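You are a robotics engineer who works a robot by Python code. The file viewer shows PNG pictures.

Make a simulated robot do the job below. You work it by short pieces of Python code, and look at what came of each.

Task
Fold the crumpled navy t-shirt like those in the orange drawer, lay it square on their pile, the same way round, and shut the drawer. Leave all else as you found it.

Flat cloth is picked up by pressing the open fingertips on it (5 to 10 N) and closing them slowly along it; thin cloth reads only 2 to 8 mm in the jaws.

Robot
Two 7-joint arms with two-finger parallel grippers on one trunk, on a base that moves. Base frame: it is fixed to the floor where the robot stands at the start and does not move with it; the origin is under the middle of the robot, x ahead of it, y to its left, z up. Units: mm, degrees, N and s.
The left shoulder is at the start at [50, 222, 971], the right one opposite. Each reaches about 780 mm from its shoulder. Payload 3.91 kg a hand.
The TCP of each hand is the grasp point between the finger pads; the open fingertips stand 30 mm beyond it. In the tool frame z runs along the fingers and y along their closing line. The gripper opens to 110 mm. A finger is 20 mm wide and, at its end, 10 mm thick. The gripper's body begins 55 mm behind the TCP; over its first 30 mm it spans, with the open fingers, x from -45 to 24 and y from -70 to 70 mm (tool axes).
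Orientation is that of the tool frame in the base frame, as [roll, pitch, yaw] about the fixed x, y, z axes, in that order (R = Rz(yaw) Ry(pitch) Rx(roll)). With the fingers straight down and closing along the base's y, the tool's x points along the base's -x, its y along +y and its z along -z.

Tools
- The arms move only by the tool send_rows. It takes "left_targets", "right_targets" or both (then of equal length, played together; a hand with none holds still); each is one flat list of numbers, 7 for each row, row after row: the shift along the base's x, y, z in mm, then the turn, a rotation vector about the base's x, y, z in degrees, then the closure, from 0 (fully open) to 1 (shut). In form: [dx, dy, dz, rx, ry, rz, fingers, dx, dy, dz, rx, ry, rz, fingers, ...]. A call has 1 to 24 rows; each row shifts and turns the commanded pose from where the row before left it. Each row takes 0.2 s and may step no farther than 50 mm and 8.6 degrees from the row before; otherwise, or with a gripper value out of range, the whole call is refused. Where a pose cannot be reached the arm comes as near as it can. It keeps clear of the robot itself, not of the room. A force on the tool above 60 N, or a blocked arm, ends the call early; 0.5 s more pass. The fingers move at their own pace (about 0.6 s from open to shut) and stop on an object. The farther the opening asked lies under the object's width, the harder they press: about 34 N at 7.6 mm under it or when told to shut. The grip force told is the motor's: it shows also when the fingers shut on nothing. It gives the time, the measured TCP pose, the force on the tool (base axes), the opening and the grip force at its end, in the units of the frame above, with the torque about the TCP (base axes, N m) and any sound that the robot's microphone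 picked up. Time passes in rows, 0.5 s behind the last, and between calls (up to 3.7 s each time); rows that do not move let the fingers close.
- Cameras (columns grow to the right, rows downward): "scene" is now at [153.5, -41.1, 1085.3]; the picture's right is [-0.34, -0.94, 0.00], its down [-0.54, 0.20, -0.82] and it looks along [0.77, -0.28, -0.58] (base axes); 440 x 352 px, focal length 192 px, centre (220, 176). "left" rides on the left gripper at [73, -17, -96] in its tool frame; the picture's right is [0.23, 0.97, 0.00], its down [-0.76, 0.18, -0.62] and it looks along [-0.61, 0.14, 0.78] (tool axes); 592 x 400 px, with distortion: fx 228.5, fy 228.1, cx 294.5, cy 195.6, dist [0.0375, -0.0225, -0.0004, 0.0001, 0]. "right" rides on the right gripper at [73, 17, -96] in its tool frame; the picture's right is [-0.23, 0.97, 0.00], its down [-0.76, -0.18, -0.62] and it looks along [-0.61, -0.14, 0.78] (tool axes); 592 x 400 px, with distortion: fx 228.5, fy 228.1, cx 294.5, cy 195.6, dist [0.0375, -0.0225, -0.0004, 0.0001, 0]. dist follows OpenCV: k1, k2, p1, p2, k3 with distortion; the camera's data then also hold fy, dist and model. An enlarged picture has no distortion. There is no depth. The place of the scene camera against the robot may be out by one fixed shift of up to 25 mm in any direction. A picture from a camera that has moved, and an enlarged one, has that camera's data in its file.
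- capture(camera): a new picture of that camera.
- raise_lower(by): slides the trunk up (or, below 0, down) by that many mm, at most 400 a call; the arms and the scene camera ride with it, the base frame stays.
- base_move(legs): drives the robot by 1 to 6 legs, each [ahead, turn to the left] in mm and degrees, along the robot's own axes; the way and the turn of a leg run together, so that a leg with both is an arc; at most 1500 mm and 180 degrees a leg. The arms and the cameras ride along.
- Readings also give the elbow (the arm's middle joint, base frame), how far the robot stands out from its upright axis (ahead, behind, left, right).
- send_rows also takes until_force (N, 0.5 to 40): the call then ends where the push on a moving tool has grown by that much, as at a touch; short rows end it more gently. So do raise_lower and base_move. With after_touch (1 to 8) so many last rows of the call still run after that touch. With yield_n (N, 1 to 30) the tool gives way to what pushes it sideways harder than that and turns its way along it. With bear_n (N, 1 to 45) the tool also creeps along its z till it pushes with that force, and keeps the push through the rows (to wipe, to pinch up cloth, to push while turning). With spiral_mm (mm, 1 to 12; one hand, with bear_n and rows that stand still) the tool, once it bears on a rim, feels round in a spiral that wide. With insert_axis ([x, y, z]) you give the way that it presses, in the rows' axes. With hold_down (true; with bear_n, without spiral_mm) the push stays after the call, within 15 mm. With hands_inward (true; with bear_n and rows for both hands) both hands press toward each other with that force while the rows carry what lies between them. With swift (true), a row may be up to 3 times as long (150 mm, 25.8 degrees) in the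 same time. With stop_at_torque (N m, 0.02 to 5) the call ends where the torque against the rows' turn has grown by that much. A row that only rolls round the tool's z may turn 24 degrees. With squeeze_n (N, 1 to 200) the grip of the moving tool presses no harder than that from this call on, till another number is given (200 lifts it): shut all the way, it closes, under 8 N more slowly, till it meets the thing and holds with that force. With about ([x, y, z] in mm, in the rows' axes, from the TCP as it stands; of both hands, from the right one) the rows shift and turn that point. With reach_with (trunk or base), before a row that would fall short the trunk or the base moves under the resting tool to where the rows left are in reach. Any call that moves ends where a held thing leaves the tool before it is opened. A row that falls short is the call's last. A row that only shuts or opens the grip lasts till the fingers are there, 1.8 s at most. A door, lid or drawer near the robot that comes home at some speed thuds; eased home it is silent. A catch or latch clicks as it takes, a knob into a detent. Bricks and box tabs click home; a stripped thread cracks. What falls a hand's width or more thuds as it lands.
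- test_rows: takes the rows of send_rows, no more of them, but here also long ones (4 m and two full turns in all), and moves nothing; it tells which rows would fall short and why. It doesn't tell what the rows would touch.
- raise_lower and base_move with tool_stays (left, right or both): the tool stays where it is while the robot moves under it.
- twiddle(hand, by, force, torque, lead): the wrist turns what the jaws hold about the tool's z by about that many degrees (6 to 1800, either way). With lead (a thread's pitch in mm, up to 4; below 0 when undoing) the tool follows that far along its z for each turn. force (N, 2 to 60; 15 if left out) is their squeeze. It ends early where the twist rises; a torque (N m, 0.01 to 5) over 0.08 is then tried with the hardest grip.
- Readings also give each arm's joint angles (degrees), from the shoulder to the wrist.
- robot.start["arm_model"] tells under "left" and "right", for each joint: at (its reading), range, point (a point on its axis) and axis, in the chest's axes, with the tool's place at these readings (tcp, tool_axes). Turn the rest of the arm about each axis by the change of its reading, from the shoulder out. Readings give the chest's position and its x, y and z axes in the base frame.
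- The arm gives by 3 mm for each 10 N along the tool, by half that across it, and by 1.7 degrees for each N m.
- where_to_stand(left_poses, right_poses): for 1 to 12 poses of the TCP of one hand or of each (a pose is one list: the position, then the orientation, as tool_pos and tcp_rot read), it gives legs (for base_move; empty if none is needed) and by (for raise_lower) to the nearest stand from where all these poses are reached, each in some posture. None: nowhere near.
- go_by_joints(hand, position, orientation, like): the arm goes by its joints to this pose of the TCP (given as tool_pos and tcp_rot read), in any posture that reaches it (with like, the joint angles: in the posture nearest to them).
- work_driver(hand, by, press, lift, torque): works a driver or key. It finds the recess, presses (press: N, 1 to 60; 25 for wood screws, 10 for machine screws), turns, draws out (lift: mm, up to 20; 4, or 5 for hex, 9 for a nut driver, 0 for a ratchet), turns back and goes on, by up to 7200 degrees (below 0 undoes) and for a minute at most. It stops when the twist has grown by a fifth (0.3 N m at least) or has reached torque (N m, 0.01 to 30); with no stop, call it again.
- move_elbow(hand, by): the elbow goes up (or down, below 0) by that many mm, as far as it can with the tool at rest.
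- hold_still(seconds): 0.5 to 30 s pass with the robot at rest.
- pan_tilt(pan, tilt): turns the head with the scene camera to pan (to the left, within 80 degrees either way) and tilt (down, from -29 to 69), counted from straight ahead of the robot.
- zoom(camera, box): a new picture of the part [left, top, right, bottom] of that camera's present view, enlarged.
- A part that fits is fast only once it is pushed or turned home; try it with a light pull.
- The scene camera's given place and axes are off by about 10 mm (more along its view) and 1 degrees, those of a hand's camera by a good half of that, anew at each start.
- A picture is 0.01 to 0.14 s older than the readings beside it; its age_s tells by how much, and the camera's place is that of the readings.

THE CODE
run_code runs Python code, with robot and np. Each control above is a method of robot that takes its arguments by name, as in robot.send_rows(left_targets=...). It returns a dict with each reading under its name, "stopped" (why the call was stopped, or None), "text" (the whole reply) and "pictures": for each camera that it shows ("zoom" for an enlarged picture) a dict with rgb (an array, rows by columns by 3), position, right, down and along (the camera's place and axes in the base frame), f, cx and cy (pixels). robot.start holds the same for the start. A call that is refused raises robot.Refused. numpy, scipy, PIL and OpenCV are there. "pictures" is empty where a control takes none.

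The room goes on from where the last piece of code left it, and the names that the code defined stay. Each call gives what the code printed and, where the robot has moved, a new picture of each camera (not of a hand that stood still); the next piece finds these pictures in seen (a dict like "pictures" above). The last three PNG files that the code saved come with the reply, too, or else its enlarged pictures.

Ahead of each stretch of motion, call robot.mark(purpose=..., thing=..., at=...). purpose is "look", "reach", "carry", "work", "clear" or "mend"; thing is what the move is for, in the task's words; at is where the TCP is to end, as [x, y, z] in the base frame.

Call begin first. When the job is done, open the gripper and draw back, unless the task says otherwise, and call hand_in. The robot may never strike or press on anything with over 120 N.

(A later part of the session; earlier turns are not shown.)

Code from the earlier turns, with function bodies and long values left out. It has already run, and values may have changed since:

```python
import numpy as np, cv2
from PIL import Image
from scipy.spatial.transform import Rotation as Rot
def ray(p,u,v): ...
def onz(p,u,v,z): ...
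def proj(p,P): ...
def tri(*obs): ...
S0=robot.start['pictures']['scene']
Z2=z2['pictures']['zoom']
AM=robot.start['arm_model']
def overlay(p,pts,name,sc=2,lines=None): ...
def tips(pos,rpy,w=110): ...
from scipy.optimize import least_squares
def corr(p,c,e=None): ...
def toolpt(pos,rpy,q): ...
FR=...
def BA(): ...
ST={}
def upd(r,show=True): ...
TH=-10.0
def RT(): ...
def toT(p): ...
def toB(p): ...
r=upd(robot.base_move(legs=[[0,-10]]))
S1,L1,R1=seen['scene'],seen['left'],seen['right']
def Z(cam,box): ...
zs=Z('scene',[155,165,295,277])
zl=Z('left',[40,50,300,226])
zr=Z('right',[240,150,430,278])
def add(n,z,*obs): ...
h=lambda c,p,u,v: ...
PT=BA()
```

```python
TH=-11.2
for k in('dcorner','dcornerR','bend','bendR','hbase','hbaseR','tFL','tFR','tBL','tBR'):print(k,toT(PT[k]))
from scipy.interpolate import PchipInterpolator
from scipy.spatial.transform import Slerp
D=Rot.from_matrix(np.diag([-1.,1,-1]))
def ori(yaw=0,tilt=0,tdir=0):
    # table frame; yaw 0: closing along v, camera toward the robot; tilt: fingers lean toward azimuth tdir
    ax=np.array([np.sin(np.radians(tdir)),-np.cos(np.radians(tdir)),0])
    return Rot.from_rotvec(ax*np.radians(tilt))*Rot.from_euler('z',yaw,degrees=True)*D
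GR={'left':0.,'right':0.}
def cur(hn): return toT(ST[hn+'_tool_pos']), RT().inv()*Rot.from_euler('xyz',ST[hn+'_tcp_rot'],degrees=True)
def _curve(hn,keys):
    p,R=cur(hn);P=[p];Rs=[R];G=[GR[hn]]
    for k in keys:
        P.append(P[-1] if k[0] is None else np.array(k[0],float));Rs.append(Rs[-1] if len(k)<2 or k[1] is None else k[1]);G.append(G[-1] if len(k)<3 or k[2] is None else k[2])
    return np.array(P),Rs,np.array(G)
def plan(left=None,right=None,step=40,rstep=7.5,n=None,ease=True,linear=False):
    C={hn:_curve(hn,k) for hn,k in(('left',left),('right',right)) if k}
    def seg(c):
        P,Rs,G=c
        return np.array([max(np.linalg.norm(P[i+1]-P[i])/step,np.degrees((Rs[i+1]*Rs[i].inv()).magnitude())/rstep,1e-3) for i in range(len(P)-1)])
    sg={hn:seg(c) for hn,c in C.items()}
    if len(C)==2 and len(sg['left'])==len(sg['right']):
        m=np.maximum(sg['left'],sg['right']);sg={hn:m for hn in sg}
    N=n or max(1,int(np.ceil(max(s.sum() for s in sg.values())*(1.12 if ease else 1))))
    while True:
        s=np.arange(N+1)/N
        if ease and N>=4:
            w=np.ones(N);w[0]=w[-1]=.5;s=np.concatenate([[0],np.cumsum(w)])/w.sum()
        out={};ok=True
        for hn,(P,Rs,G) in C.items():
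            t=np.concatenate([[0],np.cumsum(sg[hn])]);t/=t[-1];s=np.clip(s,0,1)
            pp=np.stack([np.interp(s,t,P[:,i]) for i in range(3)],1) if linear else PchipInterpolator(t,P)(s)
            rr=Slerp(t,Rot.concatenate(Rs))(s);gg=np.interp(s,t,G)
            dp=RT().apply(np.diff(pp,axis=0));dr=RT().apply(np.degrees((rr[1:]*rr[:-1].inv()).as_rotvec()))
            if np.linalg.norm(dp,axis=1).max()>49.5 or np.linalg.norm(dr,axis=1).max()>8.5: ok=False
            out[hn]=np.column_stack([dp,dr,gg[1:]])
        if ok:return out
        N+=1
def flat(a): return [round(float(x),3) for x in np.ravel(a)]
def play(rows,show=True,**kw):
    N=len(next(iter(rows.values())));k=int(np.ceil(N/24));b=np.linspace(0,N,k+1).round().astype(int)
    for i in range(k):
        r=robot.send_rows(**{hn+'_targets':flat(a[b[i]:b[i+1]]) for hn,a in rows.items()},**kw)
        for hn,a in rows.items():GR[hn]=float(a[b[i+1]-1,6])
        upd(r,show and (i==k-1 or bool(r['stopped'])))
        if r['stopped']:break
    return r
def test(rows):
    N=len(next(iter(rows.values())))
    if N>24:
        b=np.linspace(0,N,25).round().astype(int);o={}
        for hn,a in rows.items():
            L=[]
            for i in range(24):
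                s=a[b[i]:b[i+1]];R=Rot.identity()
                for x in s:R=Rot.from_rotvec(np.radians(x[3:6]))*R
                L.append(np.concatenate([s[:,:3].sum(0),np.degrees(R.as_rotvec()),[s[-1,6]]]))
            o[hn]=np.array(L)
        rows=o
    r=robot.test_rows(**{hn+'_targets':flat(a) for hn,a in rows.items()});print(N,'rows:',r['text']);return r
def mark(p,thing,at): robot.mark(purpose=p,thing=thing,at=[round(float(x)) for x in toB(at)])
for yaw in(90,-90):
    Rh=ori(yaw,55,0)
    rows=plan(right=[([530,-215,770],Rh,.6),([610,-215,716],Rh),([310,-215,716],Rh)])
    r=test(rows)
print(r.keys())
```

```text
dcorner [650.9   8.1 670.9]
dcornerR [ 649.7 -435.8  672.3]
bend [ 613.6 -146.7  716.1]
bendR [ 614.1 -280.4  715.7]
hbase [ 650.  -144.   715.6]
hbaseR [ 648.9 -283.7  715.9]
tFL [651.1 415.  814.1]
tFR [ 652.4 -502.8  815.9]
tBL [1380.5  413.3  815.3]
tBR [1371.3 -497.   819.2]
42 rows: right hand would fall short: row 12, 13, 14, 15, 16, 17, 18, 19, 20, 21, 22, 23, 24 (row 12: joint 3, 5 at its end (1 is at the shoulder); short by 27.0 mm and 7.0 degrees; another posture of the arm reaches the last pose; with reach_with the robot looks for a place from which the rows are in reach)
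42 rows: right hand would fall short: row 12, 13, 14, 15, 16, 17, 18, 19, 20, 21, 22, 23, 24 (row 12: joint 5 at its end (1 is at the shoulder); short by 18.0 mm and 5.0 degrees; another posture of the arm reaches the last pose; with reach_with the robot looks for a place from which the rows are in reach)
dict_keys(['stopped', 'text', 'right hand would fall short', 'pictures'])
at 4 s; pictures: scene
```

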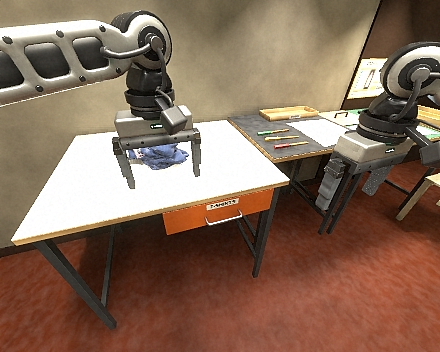

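```python
def fk(hn,q,full=False):
    m=AM[hn];R=np.eye(3);t=np.zeros(3);pts=[]
    for i in range(7):
        a=np.array(m['axis'][i]);a=a/np.linalg.norm(a);p=np.array(m['point'][i])
        pts.append(R@p+t)
        Ri=cv2.Rodrigues(a*np.radians(q[i]-m['at'][i]))[0]
        t=R@(p-Ri@p)+t;R=R@Ri
    P=R@np.array(m['tcp'])+t;Q=R@np.array(m['tool_axes']).T
    return (P,Q,pts) if full else (P,Q)
def chest(): 
    A=np.array(ST['chest axes']);return np.array(ST['chest position']),A
print(fk('right',ST['right_joint angles'])[0], chest()[1].T@(np.array(ST['right_tool_pos'])-chest()[0]), chest()[1]@(np.array(ST['right_tool_pos'])-chest()[0]))
def toC(p,R,ch=None):
    if ch is None:
        c,A=chest(); return A@(toB(p)-c),A@(RT()*R).as_matrix()
    return np.array(p)-np.array(ch),R.as_matrix()
def ik(hn,p,R,q0=None,ch=None,w=0.02):
    P,Q=toC(p,R,ch);rg=np.array(AM[hn]['range']);q0=np.array(ST[hn+'_joint angles'] if q0 is None else q0,float)
    q0=np.clip(q0,rg[:,0]+2.1,rg[:,1]-2.1)
    def f(q):
        a,B=fk(hn,q);return np.concatenate([a-P,cv2.Rodrigues(B@Q.T)[0].ravel()*200,w*(q-q0)])
    s=least_squares(f,q0,bounds=(rg[:,0]+2,rg[:,1]-2))
    return s.x,np.linalg.norm(s.fun[:6])
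for yaw in(90,-90):
  for tilt in(40,55,75):
    Rh=ori(yaw,tilt,0)
    for q0 in (None,[30,20,-30,60,0,0,0],[30,20,-30,60,0,-30,0]):
        q,e=ik('right',[610,-215,716],Rh,q0);q2,e2=ik('right',[310,-215,716],Rh,q)
        print(yaw,tilt,q,round(e),q2,round(e2))
```

```text
[ 321.9 -352.7 -104.6] [ 183.4 -441.  -104.6] [ 322.1 -352.8 -104.4]
90 40 [  72.9   22.3 -131.8   57.7 -149.8   23.6 -168.3] 0 [  76.3   28.7 -145.   117.1 -162.    73.  -138.4] 58
90 40 [ 39.4  24.7 -57.   57.7  19.9 -38.7 -45.4] 0 [ -6.5  51.1 -54.  117.8 -19.3 -56.8 -10.5] 0
90 40 [ 38.4  24.1 -54.4  57.7  19.1 -39.1 -47.2] 0 [-10.1  49.3 -49.3 117.8 -19.1 -55.8 -14. ] 0
90 55 [  74.8   14.5 -145.    56.6 -162.    32.1 -142. ] 32 [  69.8   17.9 -145.   112.8 -162.    93.  -126.9] 87
90 55 [ 31.   23.6 -50.5  59.4 -11.2 -27.8 -25. ] 0 [-16.5  46.1 -48.8 112.2 -48.1 -50.2   3.4] 0
90 55 [ 31.5  24.  -51.7  59.4 -11.3 -27.9 -23.8] 0 [-14.7  47.2 -51.3 112.2 -47.9 -51.4   4.8] 0
90 75 [  67.     5.9 -145.    45.  -162.    47.8 -136.1] 80 [  60.9    8.8 -145.   102.7 -162.   112.9 -115.4] 118
90 75 [ 30.6  21.1 -59.6  48.6 -74.2 -30.1  40.4] 0 [ -7.7  45.1 -66.   98.6 -78.7 -63.2  32.7] 0
90 75 [ 32.4  22.  -64.3  48.6 -71.1 -31.9  41.4] 0 [  0.9  47.  -77.7  98.6 -74.  -69.5  34.3] 0
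-90 40 [  52.7   28.7  -86.3   57.7 -153.3   33.6  -25.3] 0 [ -31.9  -21.    16.8  117.  -162.    44.4 -126.8] 14
-90 40 [ 27.5  -8.7  17.4  57.7  -7.6 -43.1  77.6] 0 [-33.5 -12.5   7.4 117.8   4.  -43.8  74. ] 0
-90 40 [ 27.3  -8.2  16.3  57.7  -7.2 -43.2  78.4] 0 [-33.6 -11.8   6.9 117.8   3.7 -43.7  75.1] 0
-90 55 [  29.2  -21.    47.5   58.1 -162.    25.4 -156.1] 9 [ -36.1  -21.    14.9  112.1 -144.3   24.9 -143. ] 0
-90 55 [ 23.2 -13.6  26.4  59.4   5.3 -24.8  56.6] 0 [-38.  -12.    7.8 112.1  21.7 -20.3  58.8] 0
-90 55 [ 23.3 -13.8  26.8  59.4   5.5 -24.8  56. ] 0 [-38.  -12.2   8.  112.1  22.2 -20.4  58.1] 0
-90 75 [  45.1   23.9  -96.4   48.5  -51.8  -42.6 -128.8] 0 [  21.3   46.6 -105.2   98.6  -63.3  -82.9 -140.3] 0
-90 75 [ 19.    4.8 -10.3  48.5  45.   10.1  55.5] 0 [-37.5   8.9  -8.9  98.6  43.4  18.9  53.4] 0
-90 75 [19.   4.5 -9.7 48.5 43.2  9.9 56.7] 0 [-37.6   8.4  -8.4  98.6  41.7  18.6  54.7] 0
at 4 s; pictures: none, as the robot has not moved
```

```python
def rpy(R): return [float(x) for x in (RT()*R).as_euler('xyz',degrees=True)]
def fkT(hn,q):
    c,A=chest();P,Q,pts=fk(hn,q,True);return toT(c+A.T@P),[toT(c+A.T@x) for x in pts]
Rh=ori(90,60,0);zh=Rh.apply([0,0,1])
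bar=np.array([612,-214,716.])
pre=bar-zh*95
q,e=ik('right',pre,Rh,[31,30,-55,75,-20,-30,-15]);print(pre,q,e)
q0=np.array(ST['right_joint angles'])
path=[fkT('right',q0+(q-q0)*s)[0] for s in np.linspace(0,1,11)]
print(np.array(path))
if max(p[0] for p in path if p[2]<900)<600:
    mark('reach','orange drawer handle',pre)
    r=upd(robot.go_by_joints(hand='right',position=flat(toB(pre)),orientation=rpy(Rh),like=flat(q)))
```

```text
[ 529.7 -214.   763.5] [ 21.3  38.8 -55.2  90.6 -21.2 -42.3 -10.3] 0.0033201124931301223
[[ 329.7 -345.5 1066.4]
 [ 361.5 -296.3 1053.9]
 [ 391.9 -242.6 1044.7]
 [ 421.6 -189.4 1039.2]
 [ 452.1 -142.9 1036. ]
 [ 485.  -109.4 1030.9]
 [ 519.9  -93.9 1017.1]
 [ 552.4  -99.2  986.6]
 [ 573.5 -124.5  933.3]
 [ 570.2 -165.3  856.4]
 [ 529.7 -214.   763.5]]
t=8.9 stop=None
 left: T[ 465.   -23.7 1089.7] rot[180.0, 0.0, 170.1] F[1.6, -1.7, -0.5] w110.0 g0.0 q[102.8, 4.1, -87.3, 71.3, -79.0, 97.5, -111.7]
 right: T[ 529.4 -214.1  763.7] rot[-120.2, 0.1, -101.3] F[-0.8, -2.1, -0.1] w110.0 g0.0 q[20.3, 38.3, -53.6, 90.7, -20.8, -42.1, -11.8]
 chest [0.0, -0.0, 1171.2] xyh [1.7, 1.3, -9.7]
at 9 s; pictures: scene, right
```

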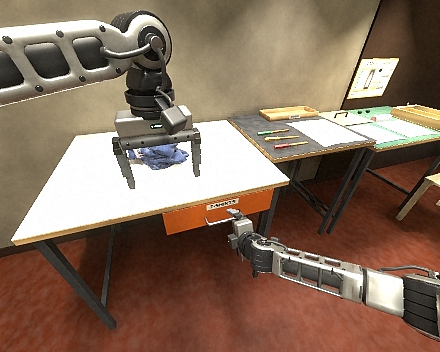

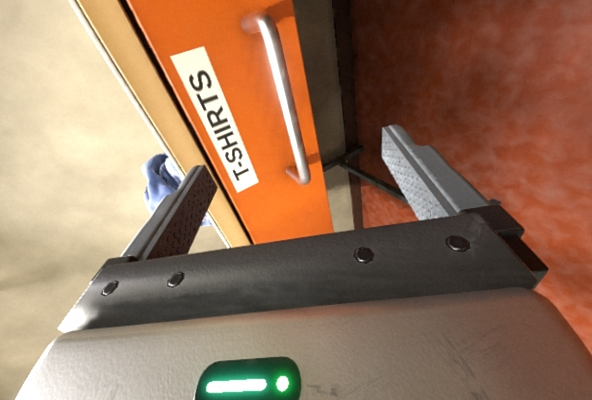

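```python
R2=seen['right']
overlay(corr(R2,'right'),[PT[k] for k in('bend','bendR','hbase','hbaseR','label','labeltop','labelR','labelRt')],'a.png')
add('label',None,('right',R2,258.5,182));add('labeltop',None,('right',R2,237,192.5));add('labelR',None,('right',R2,203.5,46));add('labelRt',None,('right',R2,170,57))
add('bend',None,('right',R2,303.5,179));add('bendR',None,('right',R2,264,20))
PT=BA()
for k in('dcorner','dcornerR','bend','bendR','hbase','hbaseR','label','labelR','tFL','tFR','tBL','tBR'):print(k,toT(PT[k]))
```

```text
{'scene': array([-15. ,   5.3,  -7.2,  -0.3,   0.9,  -0.7]), 'left': array([ 6.8,  3.4,  5.6, -0.4, -0.2, -0.4]), 'right': array([ 3.1,  1. , -0. , -0.4, -0.3, -0.5])} rms 0.7962941692401835 6.193890603312582
dcorner [656.    6.8 669.7]
dcornerR [ 654.3 -439.4  673.3]
bend [ 619.  -149.6  715.2]
bendR [ 619.3 -284.6  715.6]
hbase [ 654.5 -146.   715.7]
hbaseR [ 653.1 -286.2  716.7]
label [ 652.7 -151.1  755.8]
labelR [ 653.2 -281.1  755.7]
tFL [652.4 413.3 814.6]
tFR [ 655.1 -505.4  818.2]
tBL [1376.8  409.1  823.3]
tBR [1374.4 -500.   828. ]
at 9 s; pictures: a.png
```

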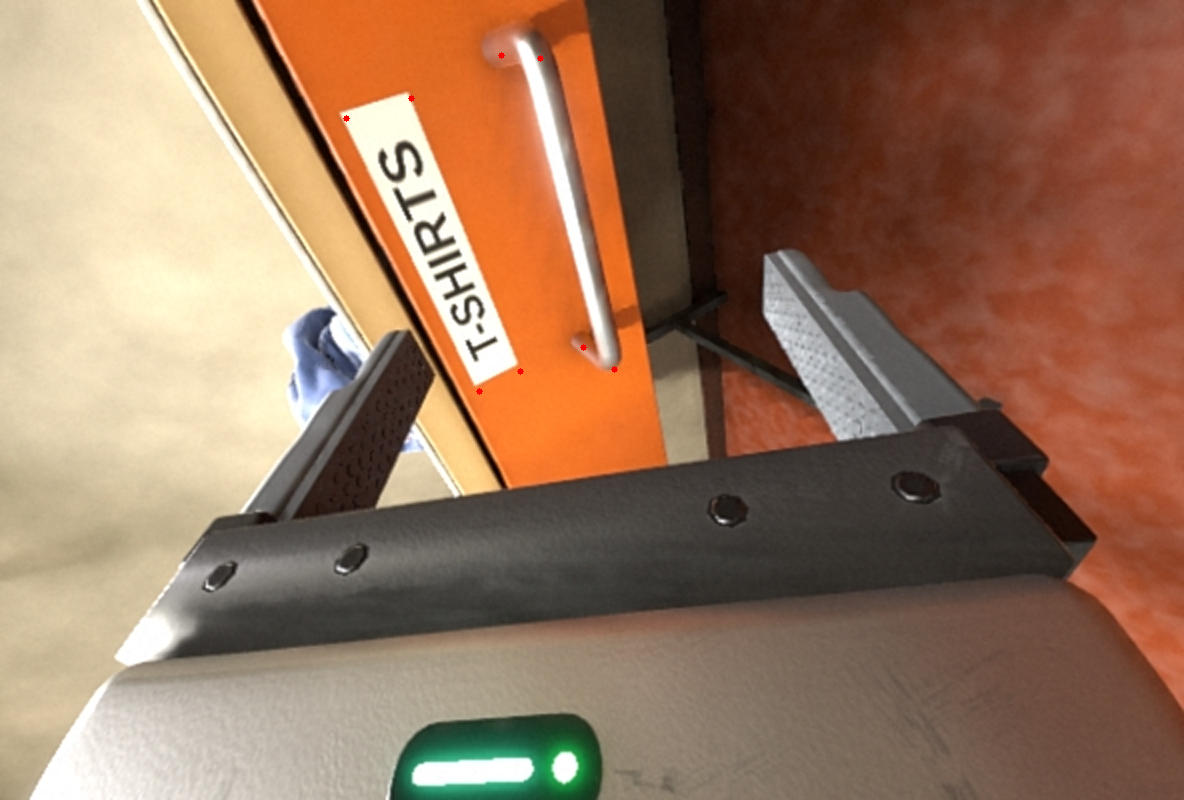

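```python
bar=np.array([616,-216,715.5]);HG=bar-zh*10
mark('reach','orange drawer handle',HG)
rows=plan(right=[(bar-zh*50,Rh,.66),(HG,Rh,.68)],step=20)
rows['right']=np.vstack([rows['right'],[0,0,0,0,0,0,.68],[0,0,0,0,0,0,1]])
r=play(rows)
```

```text
t=10.8 stop=None
 left: T[ 465.   -23.7 1089.7] rot[180.0, 0.0, 170.1] F[1.6, -1.7, -0.3] w110.0 g0.1 q[102.8, 4.1, -87.3, 71.3, -79.0, 97.5, -111.7]
 right: T[ 607.7 -216.   720. ] rot[-119.7, 0.0, -101.2] F[-3.6, -1.0, -0.8] w11.8 g34.8 q[30.0, 24.6, -52.7, 60.0, -26.1, -26.3, -9.6]
 chest [0.0, -0.0, 1171.2] xyh [1.7, 1.3, -9.7]
  ["right joints allow a turn about the tool's z of: [190.0, -230.0]"]
at 11 s; pictures: scene, right
```

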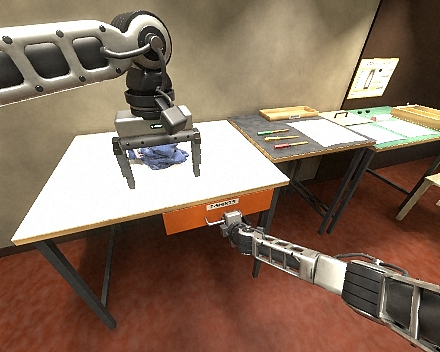

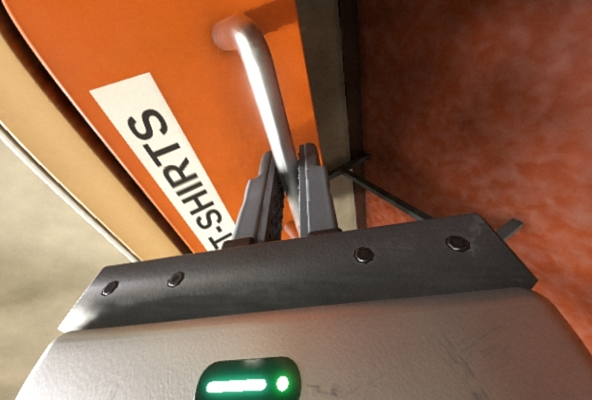

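```python
p,_=cur('right')
mark('work','orange drawer',p+[-240,0,0])
r=play(plan(right=[(p+[-240,0,0],Rh,1)],step=16),yield_n=8)
```

```text
t=14.6 stop=None
 left: T[ 465.1  -23.8 1089.6] rot[180.0, 0.0, 170.1] F[1.2, -1.7, -0.1] w110.0 g0.0 q[102.8, 4.1, -87.3, 71.3, -79.0, 97.5, -111.7]
 right: T[ 368.4 -216.3  719.8] rot[-119.8, -0.1, -101.2] F[2.0, -1.3, -1.5] w11.8 g33.8 q[-9.7, 42.4, -47.0, 105.4, -48.8, -45.7, 3.4]
 chest [0.1, -0.0, 1171.3] xyh [1.7, 1.3, -9.7]
  ["right joints allow a turn about the tool's z of: [220.0, -220.0]"]
at 15 s; pictures: scene, right
```

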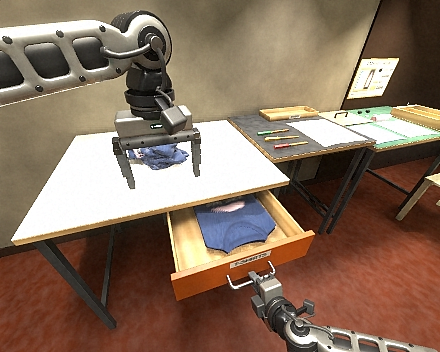

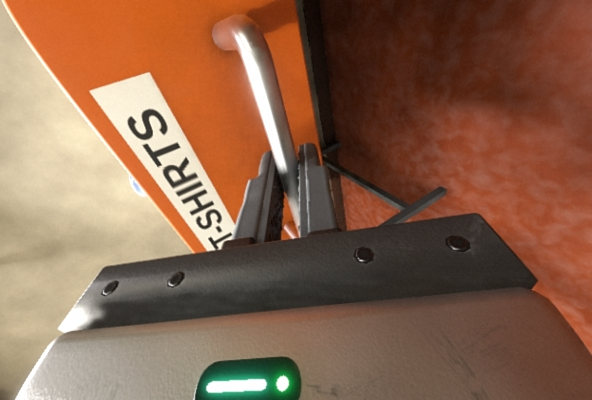

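```python
p,_=cur('right')
rows=plan(right=[(p+[-110,0,0],Rh,1)],step=12,ease=False);test(rows)
mark('work','orange drawer',p+[-110,0,0])
r=play(rows,until_force=14)
zd=Z('scene',[170,185,320,305]);zl=Z('left',[20,0,330,210])
```

```text
10 rows: every row is in reach
t=19.4 stop=None
 left: T[ 465.3  -23.8 1089.5] rot[180.0, 0.0, 170.1] F[1.2, -1.6, -0.1] w110.0 g0.0 q[102.8, 4.1, -87.3, 71.3, -79.0, 97.5, -111.7]
 right: T[ 259.1 -216.3  719.7] rot[-120.3, -0.1, -101.2] F[2.7, -2.5, -1.6] w11.8 g34.0 q[-26.7, 46.1, -48.3, 112.7, -66.2, -52.3, 14.4]
 chest [0.3, -0.1, 1171.2] xyh [1.7, 1.3, -9.7]
  ["right joints allow a turn about the tool's z of: [0.0, -110.0]"]
at 19 s; pictures: scene, right, 024_zoom.png, 025_zoom.png
```

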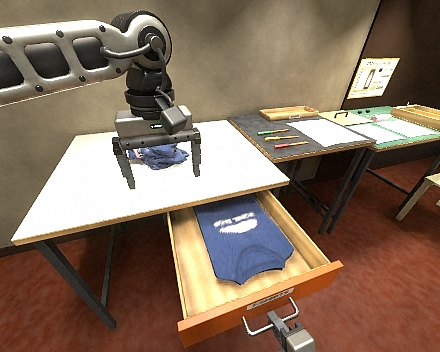

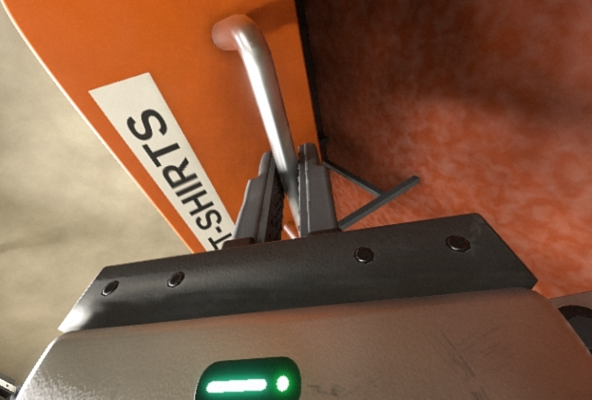

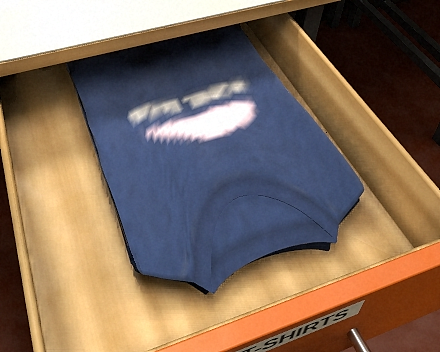

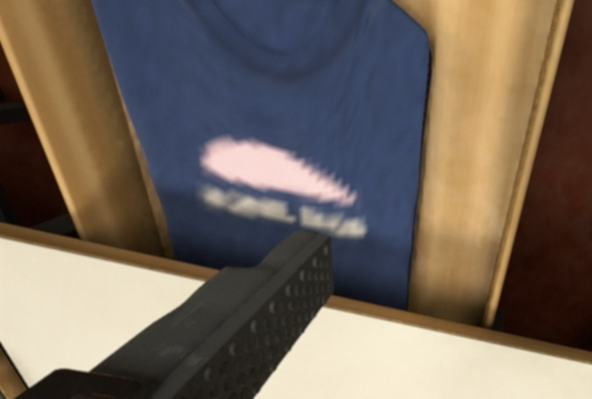

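```python
S3=seen['scene'];L3=robot.capture(camera='left')['pictures']['left']
def big(p,name,sc=2,gain=1.0):
    im=cv2.resize(np.ascontiguousarray(p['rgb']),None,fx=sc,fy=sc,interpolation=cv2.INTER_CUBIC)
    if gain!=1: im=(255*(im/255.)**(1/gain)).astype(np.uint8)
    Image.fromarray(im).save(name)
zd2=Z('scene',[205,240,295,312])
big(zd,'a.png',3,1.4);big(zd2,'b.png',3,1.4);big(L3,'c.png',2)
```

```text
at 19 s; pictures: a.png, b.png, c.png
```

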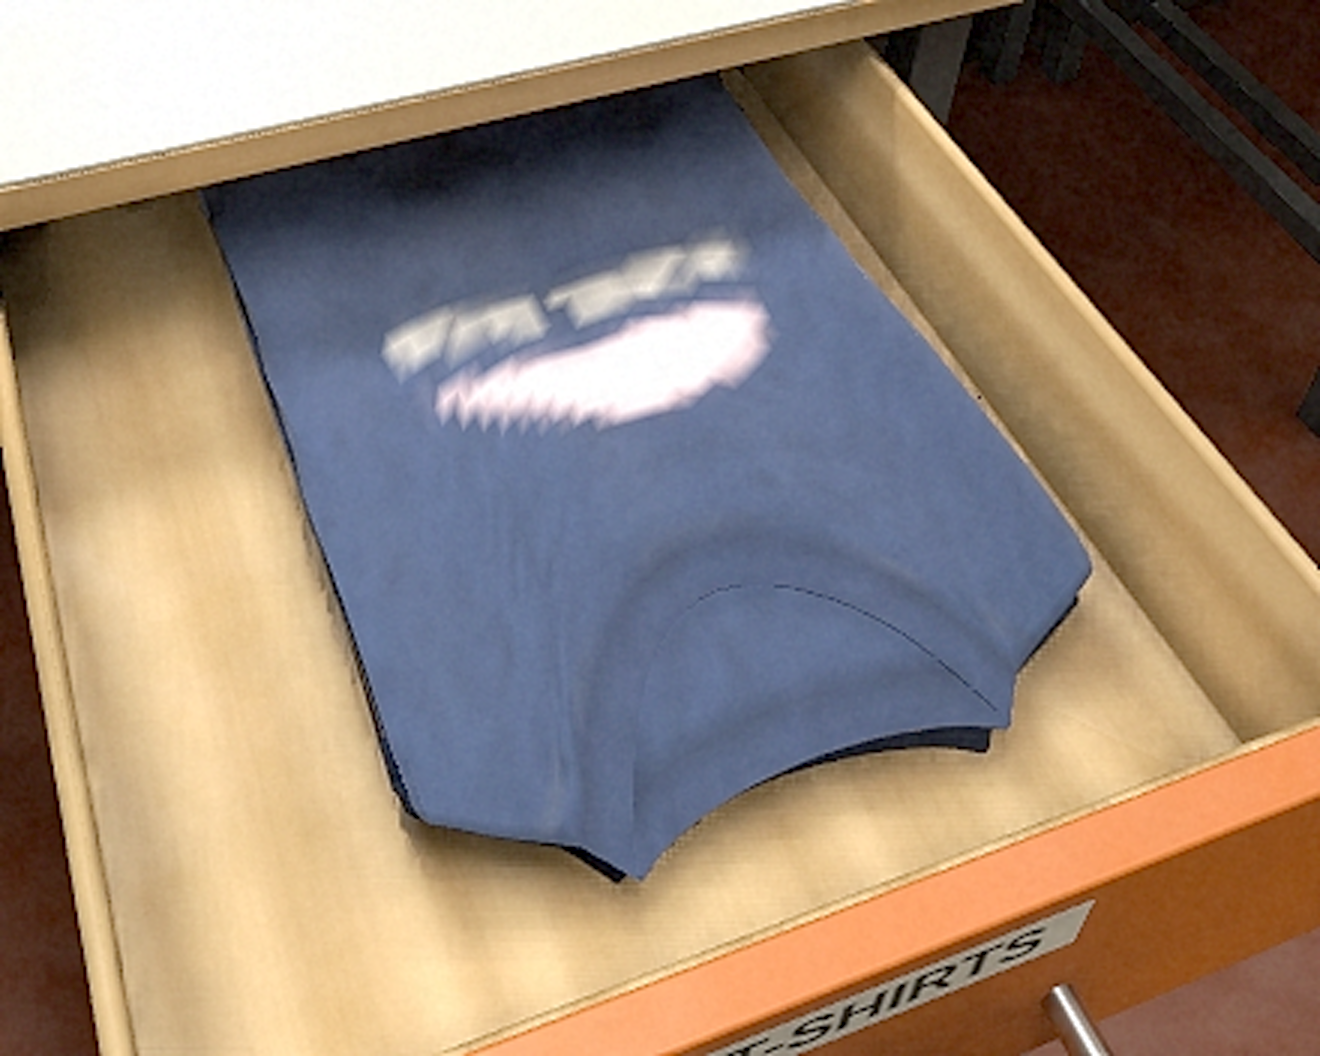

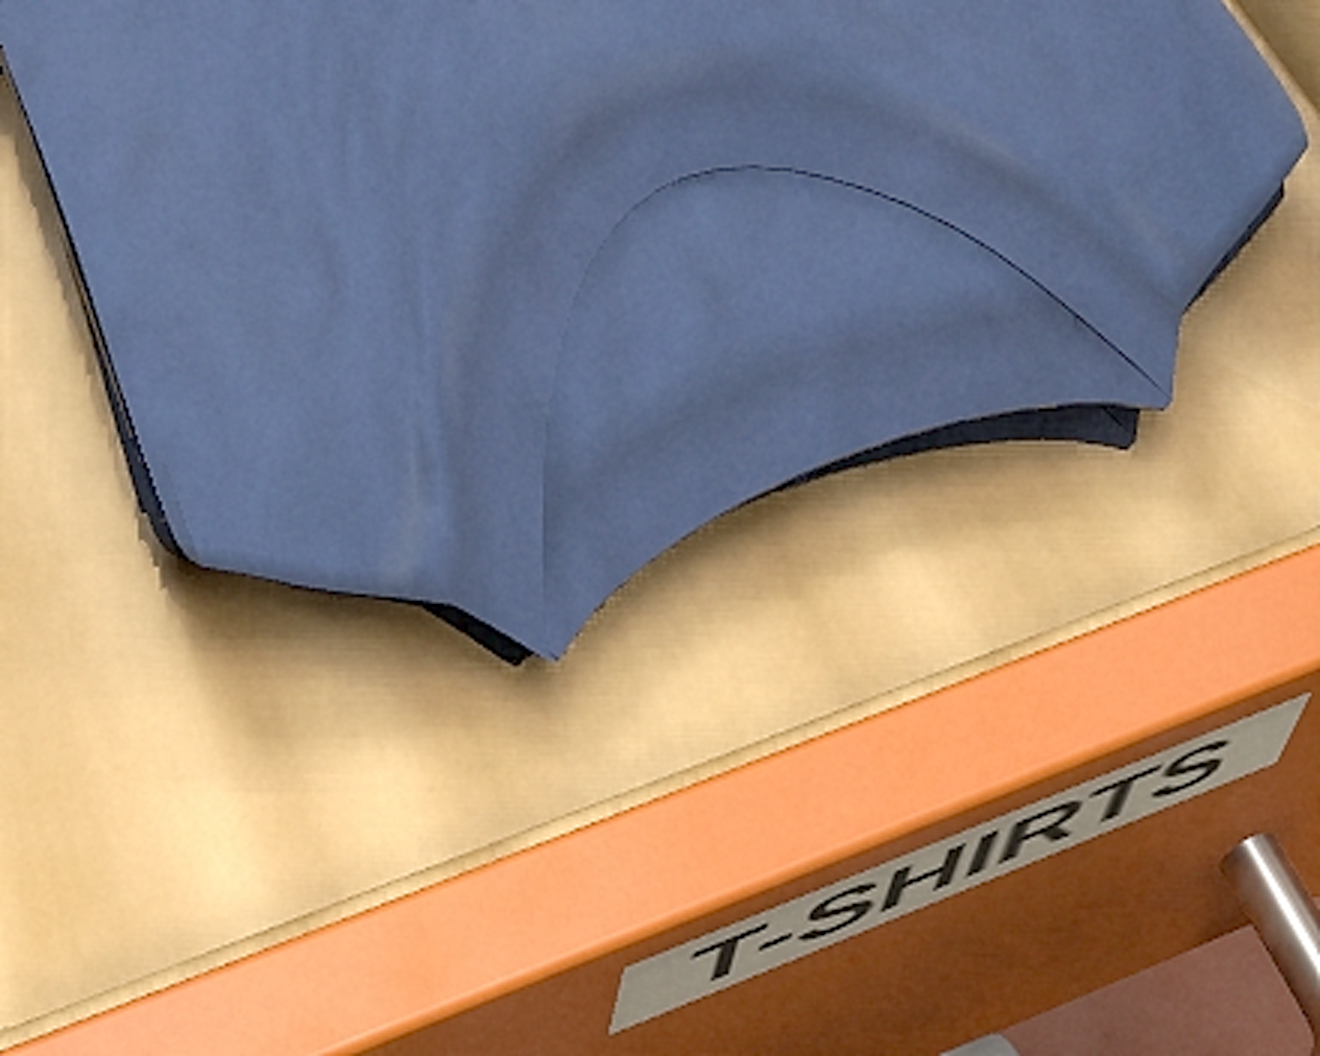

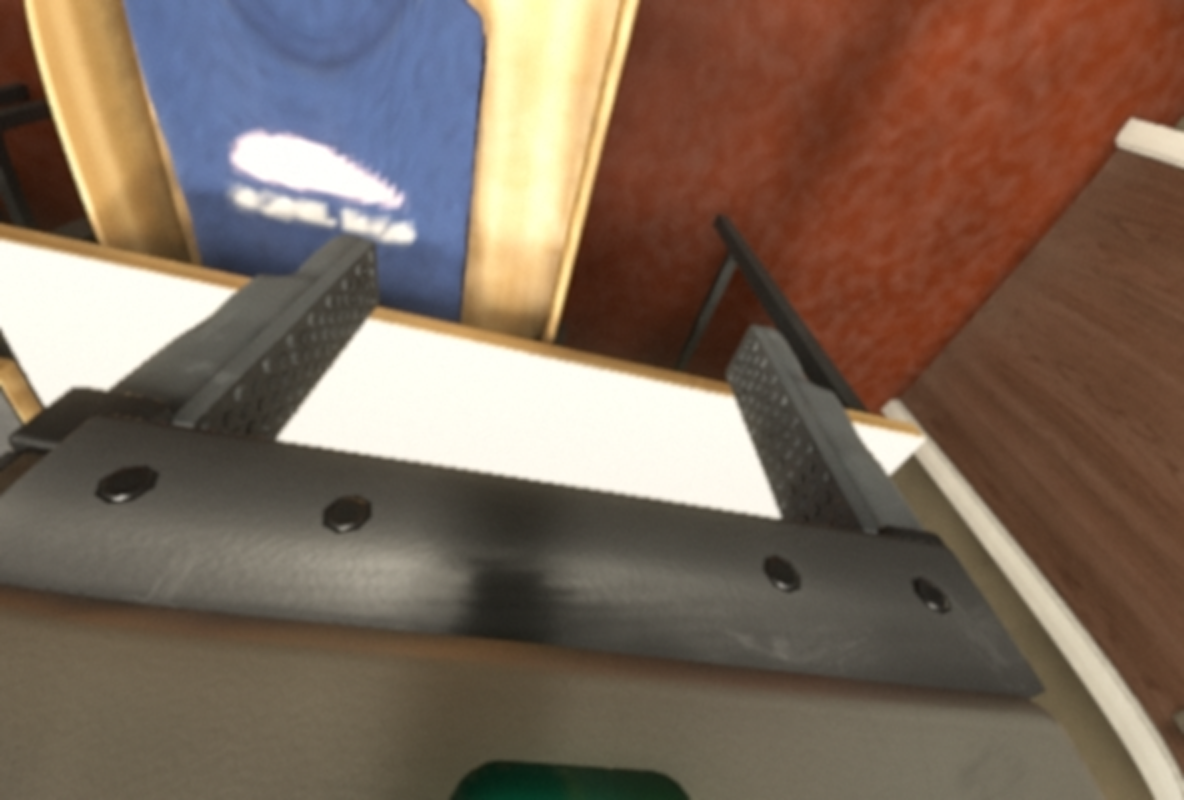

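```python
zdc=corr(zd,'scene');L3c=corr(L3,'left')
for a,b in [((420,821),(482,14)),((436,403),(404,200)),((770,330),(231,152))]:
    X,e=tri((zdc,a[0]/3,a[1]/3),(L3c,b[0]/2,b[1]/2));print(toT(X),e)
zp=705
for n,q in dict(shL=(418,821),neckL=(640,880),neckR=(1008,727),shR=(1091,572),farL=(203,192),farR=(720,75),neckF=(735,585),neckB=(830,752),printL=(436,403),printR=(770,330),txtL=(385,345),txtR=(745,250)).items(): print(n,toT(onz(zdc,q[0]/3,q[1]/3,zp)))
for n,q in dict(wallL=(115,1050),wallL2=(5,400),wallR=(1315,600),wallR2=(868,45),front=(1240,745),front2=(470,1050)).items(): print(n,toT(onz(zdc,q[0]/3,q[1]/3,775)))
p,_=cur('right');test(plan(right=[(p+[-80,0,0],Rh,1)],step=10,ease=False))
def ortho(p,cam,z,u0,u1,v0,v1,res=1.0,name=None,grid=100,gain=1.0):
    pc=corr(p,cam);uu=np.arange(u1,u0,-res);vv=np.arange(v1,v0,-res)
    U,V=np.meshgrid(uu,vv,indexing='ij');P=toB(np.stack([U.ravel(),V.ravel(),np.full(U.size,z)],1))
    q=proj(pc,P).astype(np.float32)-0.5
    q[(P-pc['position'])@pc['along']<20]=-10
    im=cv2.remap(np.ascontiguousarray(p['rgb']),q[:,0].reshape(U.shape),q[:,1].reshape(U.shape),cv2.INTER_CUBIC)
    if gain!=1: im=(255*(im/255.)**(1/gain)).astype(np.uint8)
    if name:
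        o=im.copy()
        for u in range(int(np.ceil(u0/grid)*grid),int(u1),grid):
            y=int((u1-u)/res);cv2.line(o,(0,y),(12,y),(255,0,0),1);cv2.putText(o,str(u),(14,y+4),0,.45,(255,0,0),1)
            for v in range(int(np.ceil(v0/grid)*grid),int(v1),grid):
                cv2.drawMarker(o,(int((v1-v)/res),y),(255,0,0),cv2.MARKER_CROSS,7,1)
        for v in range(int(np.ceil(v0/grid)*grid),int(v1),grid):
            x=int((v1-v)/res);cv2.putText(o,str(v),(x-14,14),0,.45,(255,0,0),1)
        Image.fromarray(o).save(name)
    return im
_=ortho(zd,'scene',zp,330,800,-470,30,0.5,'a.png',50,1.3)
```

```text
[ 416.5 -117.   720.9] [0.2, 0.2]
[ 573.8 -175.4  722.2] [0.7, 0.7]
[ 575.7 -332.7  709.8] [0.7, 0.7]
shL [ 424.2 -118.9  705. ]
neckL [ 382.9 -182.2  705. ]
neckR [ 389.2 -328.7  705. ]
shR [ 432.2 -395.7  705. ]
farL [ 739.8 -114.9  705. ]
farR [ 741.8 -391.7  705. ]
neckF [ 470.5 -261.9  705. ]
neckB [ 401.2 -263.7  705. ]
printL [ 587.  -180.9  705. ]
printR [ 578.8 -334.5  705. ]
txtL [ 623.4 -169.8  705. ]
txtR [ 625.4 -346.2  705. ]
wallL [359.5 -11.2 775. ]
wallL2 [585.  -10.7 775. ]
wallR [ 365.7 -416.   775. ]
wallR2 [ 668.8 -424.1  775. ]
front [ 332.6 -357.2  775. ]
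front2 [ 329.3 -101.1  775. ]
8 rows: every row is in reach
at 19 s; pictures: scene, a.png
```

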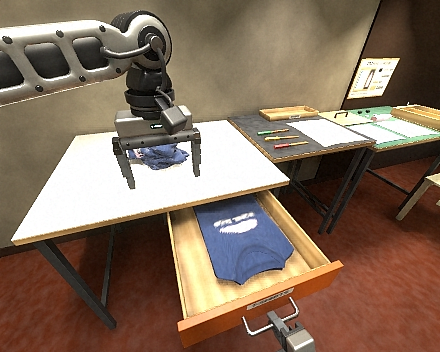

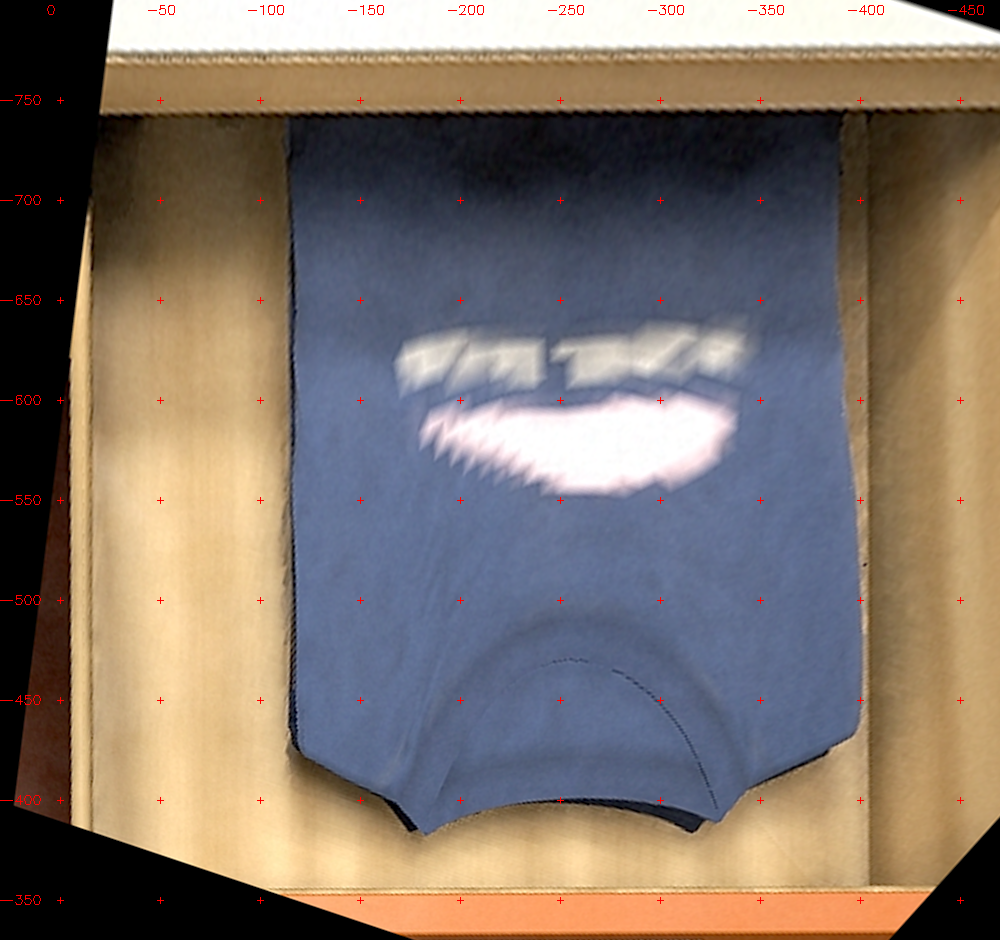

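```python
p,_=cur('right')
mark('work','orange drawer',p+[-80,0,0])
r=play(plan(right=[(p+[-80,0,0],Rh,1)],step=10,ease=False),until_force=12)
zd3=Z('scene',[170,190,340,326]);L4=robot.capture(camera='left')['pictures']['left']
big(zd3,'b.png',3,1.4)
_=ortho(zd3,'scene',715,260,780,-470,30,0.5,'a.png',50,1.3)
```

```text
t=23.1 stop=None
 left: T[ 465.3  -23.9 1089.5] rot[180.0, 0.0, 170.1] F[1.3, -1.7, -0.1] w110.0 g0.0 q[102.8, 4.1, -87.3, 71.4, -79.0, 97.4, -111.7]
 right: T[ 179.7 -216.4  719.6] rot[-120.3, -0.1, -101.1] F[3.4, -1.8, -0.8] w11.8 g33.6 q[-35.8, 47.8, -53.1, 112.5, -79.5, -59.4, 23.9]
 chest [0.3, -0.2, 1171.8] xyh [1.7, 1.3, -9.7]
  ["right joints allow a turn about the tool's z of: [0.0, -10.0]"]
at 23 s; pictures: scene, right, b.png, a.png
```

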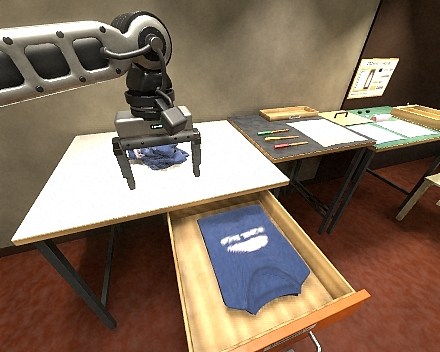

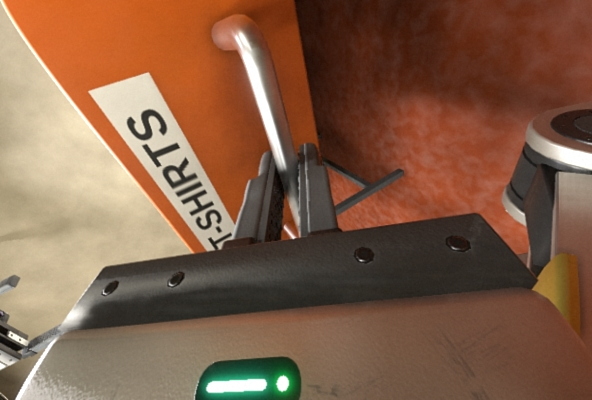

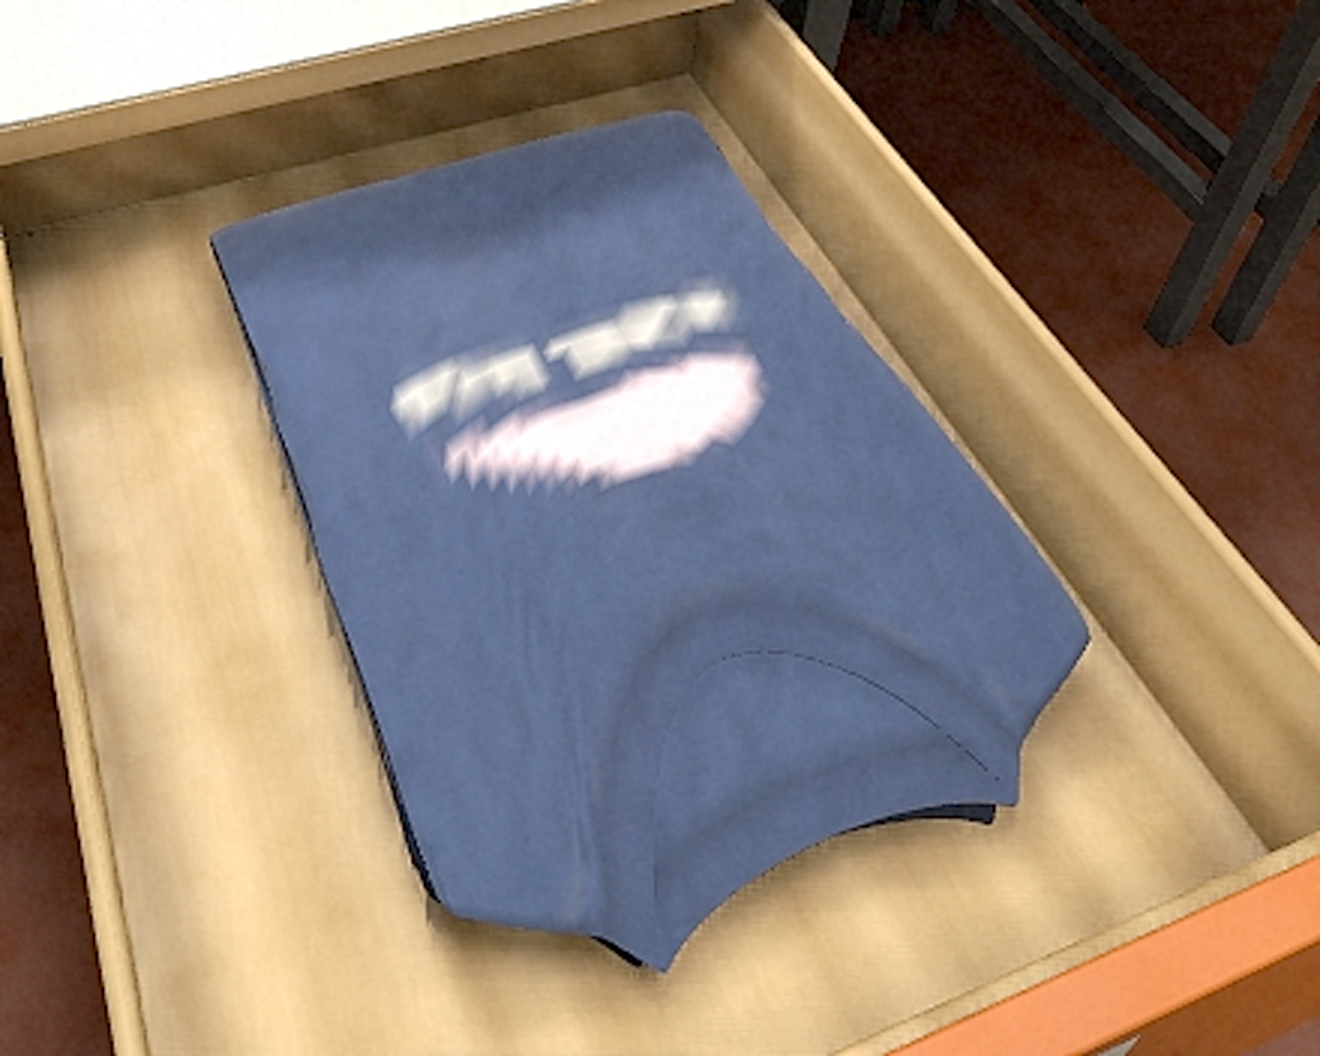

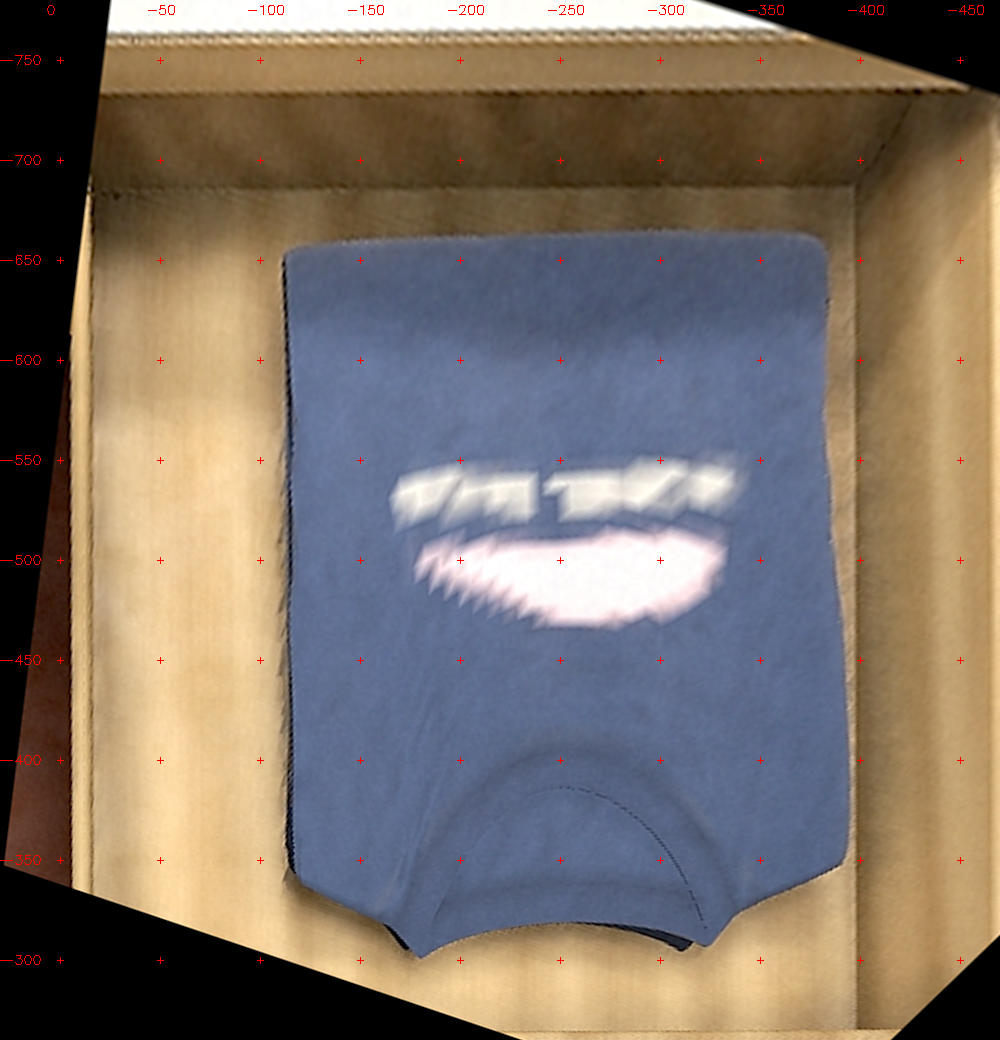

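```python
e1=Z('scene',[188,210,261,268]);e2=Z('scene',[205,265,278,323]);e3=Z('left',[150,0,300,150])
big(e1,'a.png',3,1.8);big(e2,'b.png',3,1.8);big(e3,'c.png',2,1.6)
```

```text
at 23 s; pictures: a.png, b.png, c.png
```

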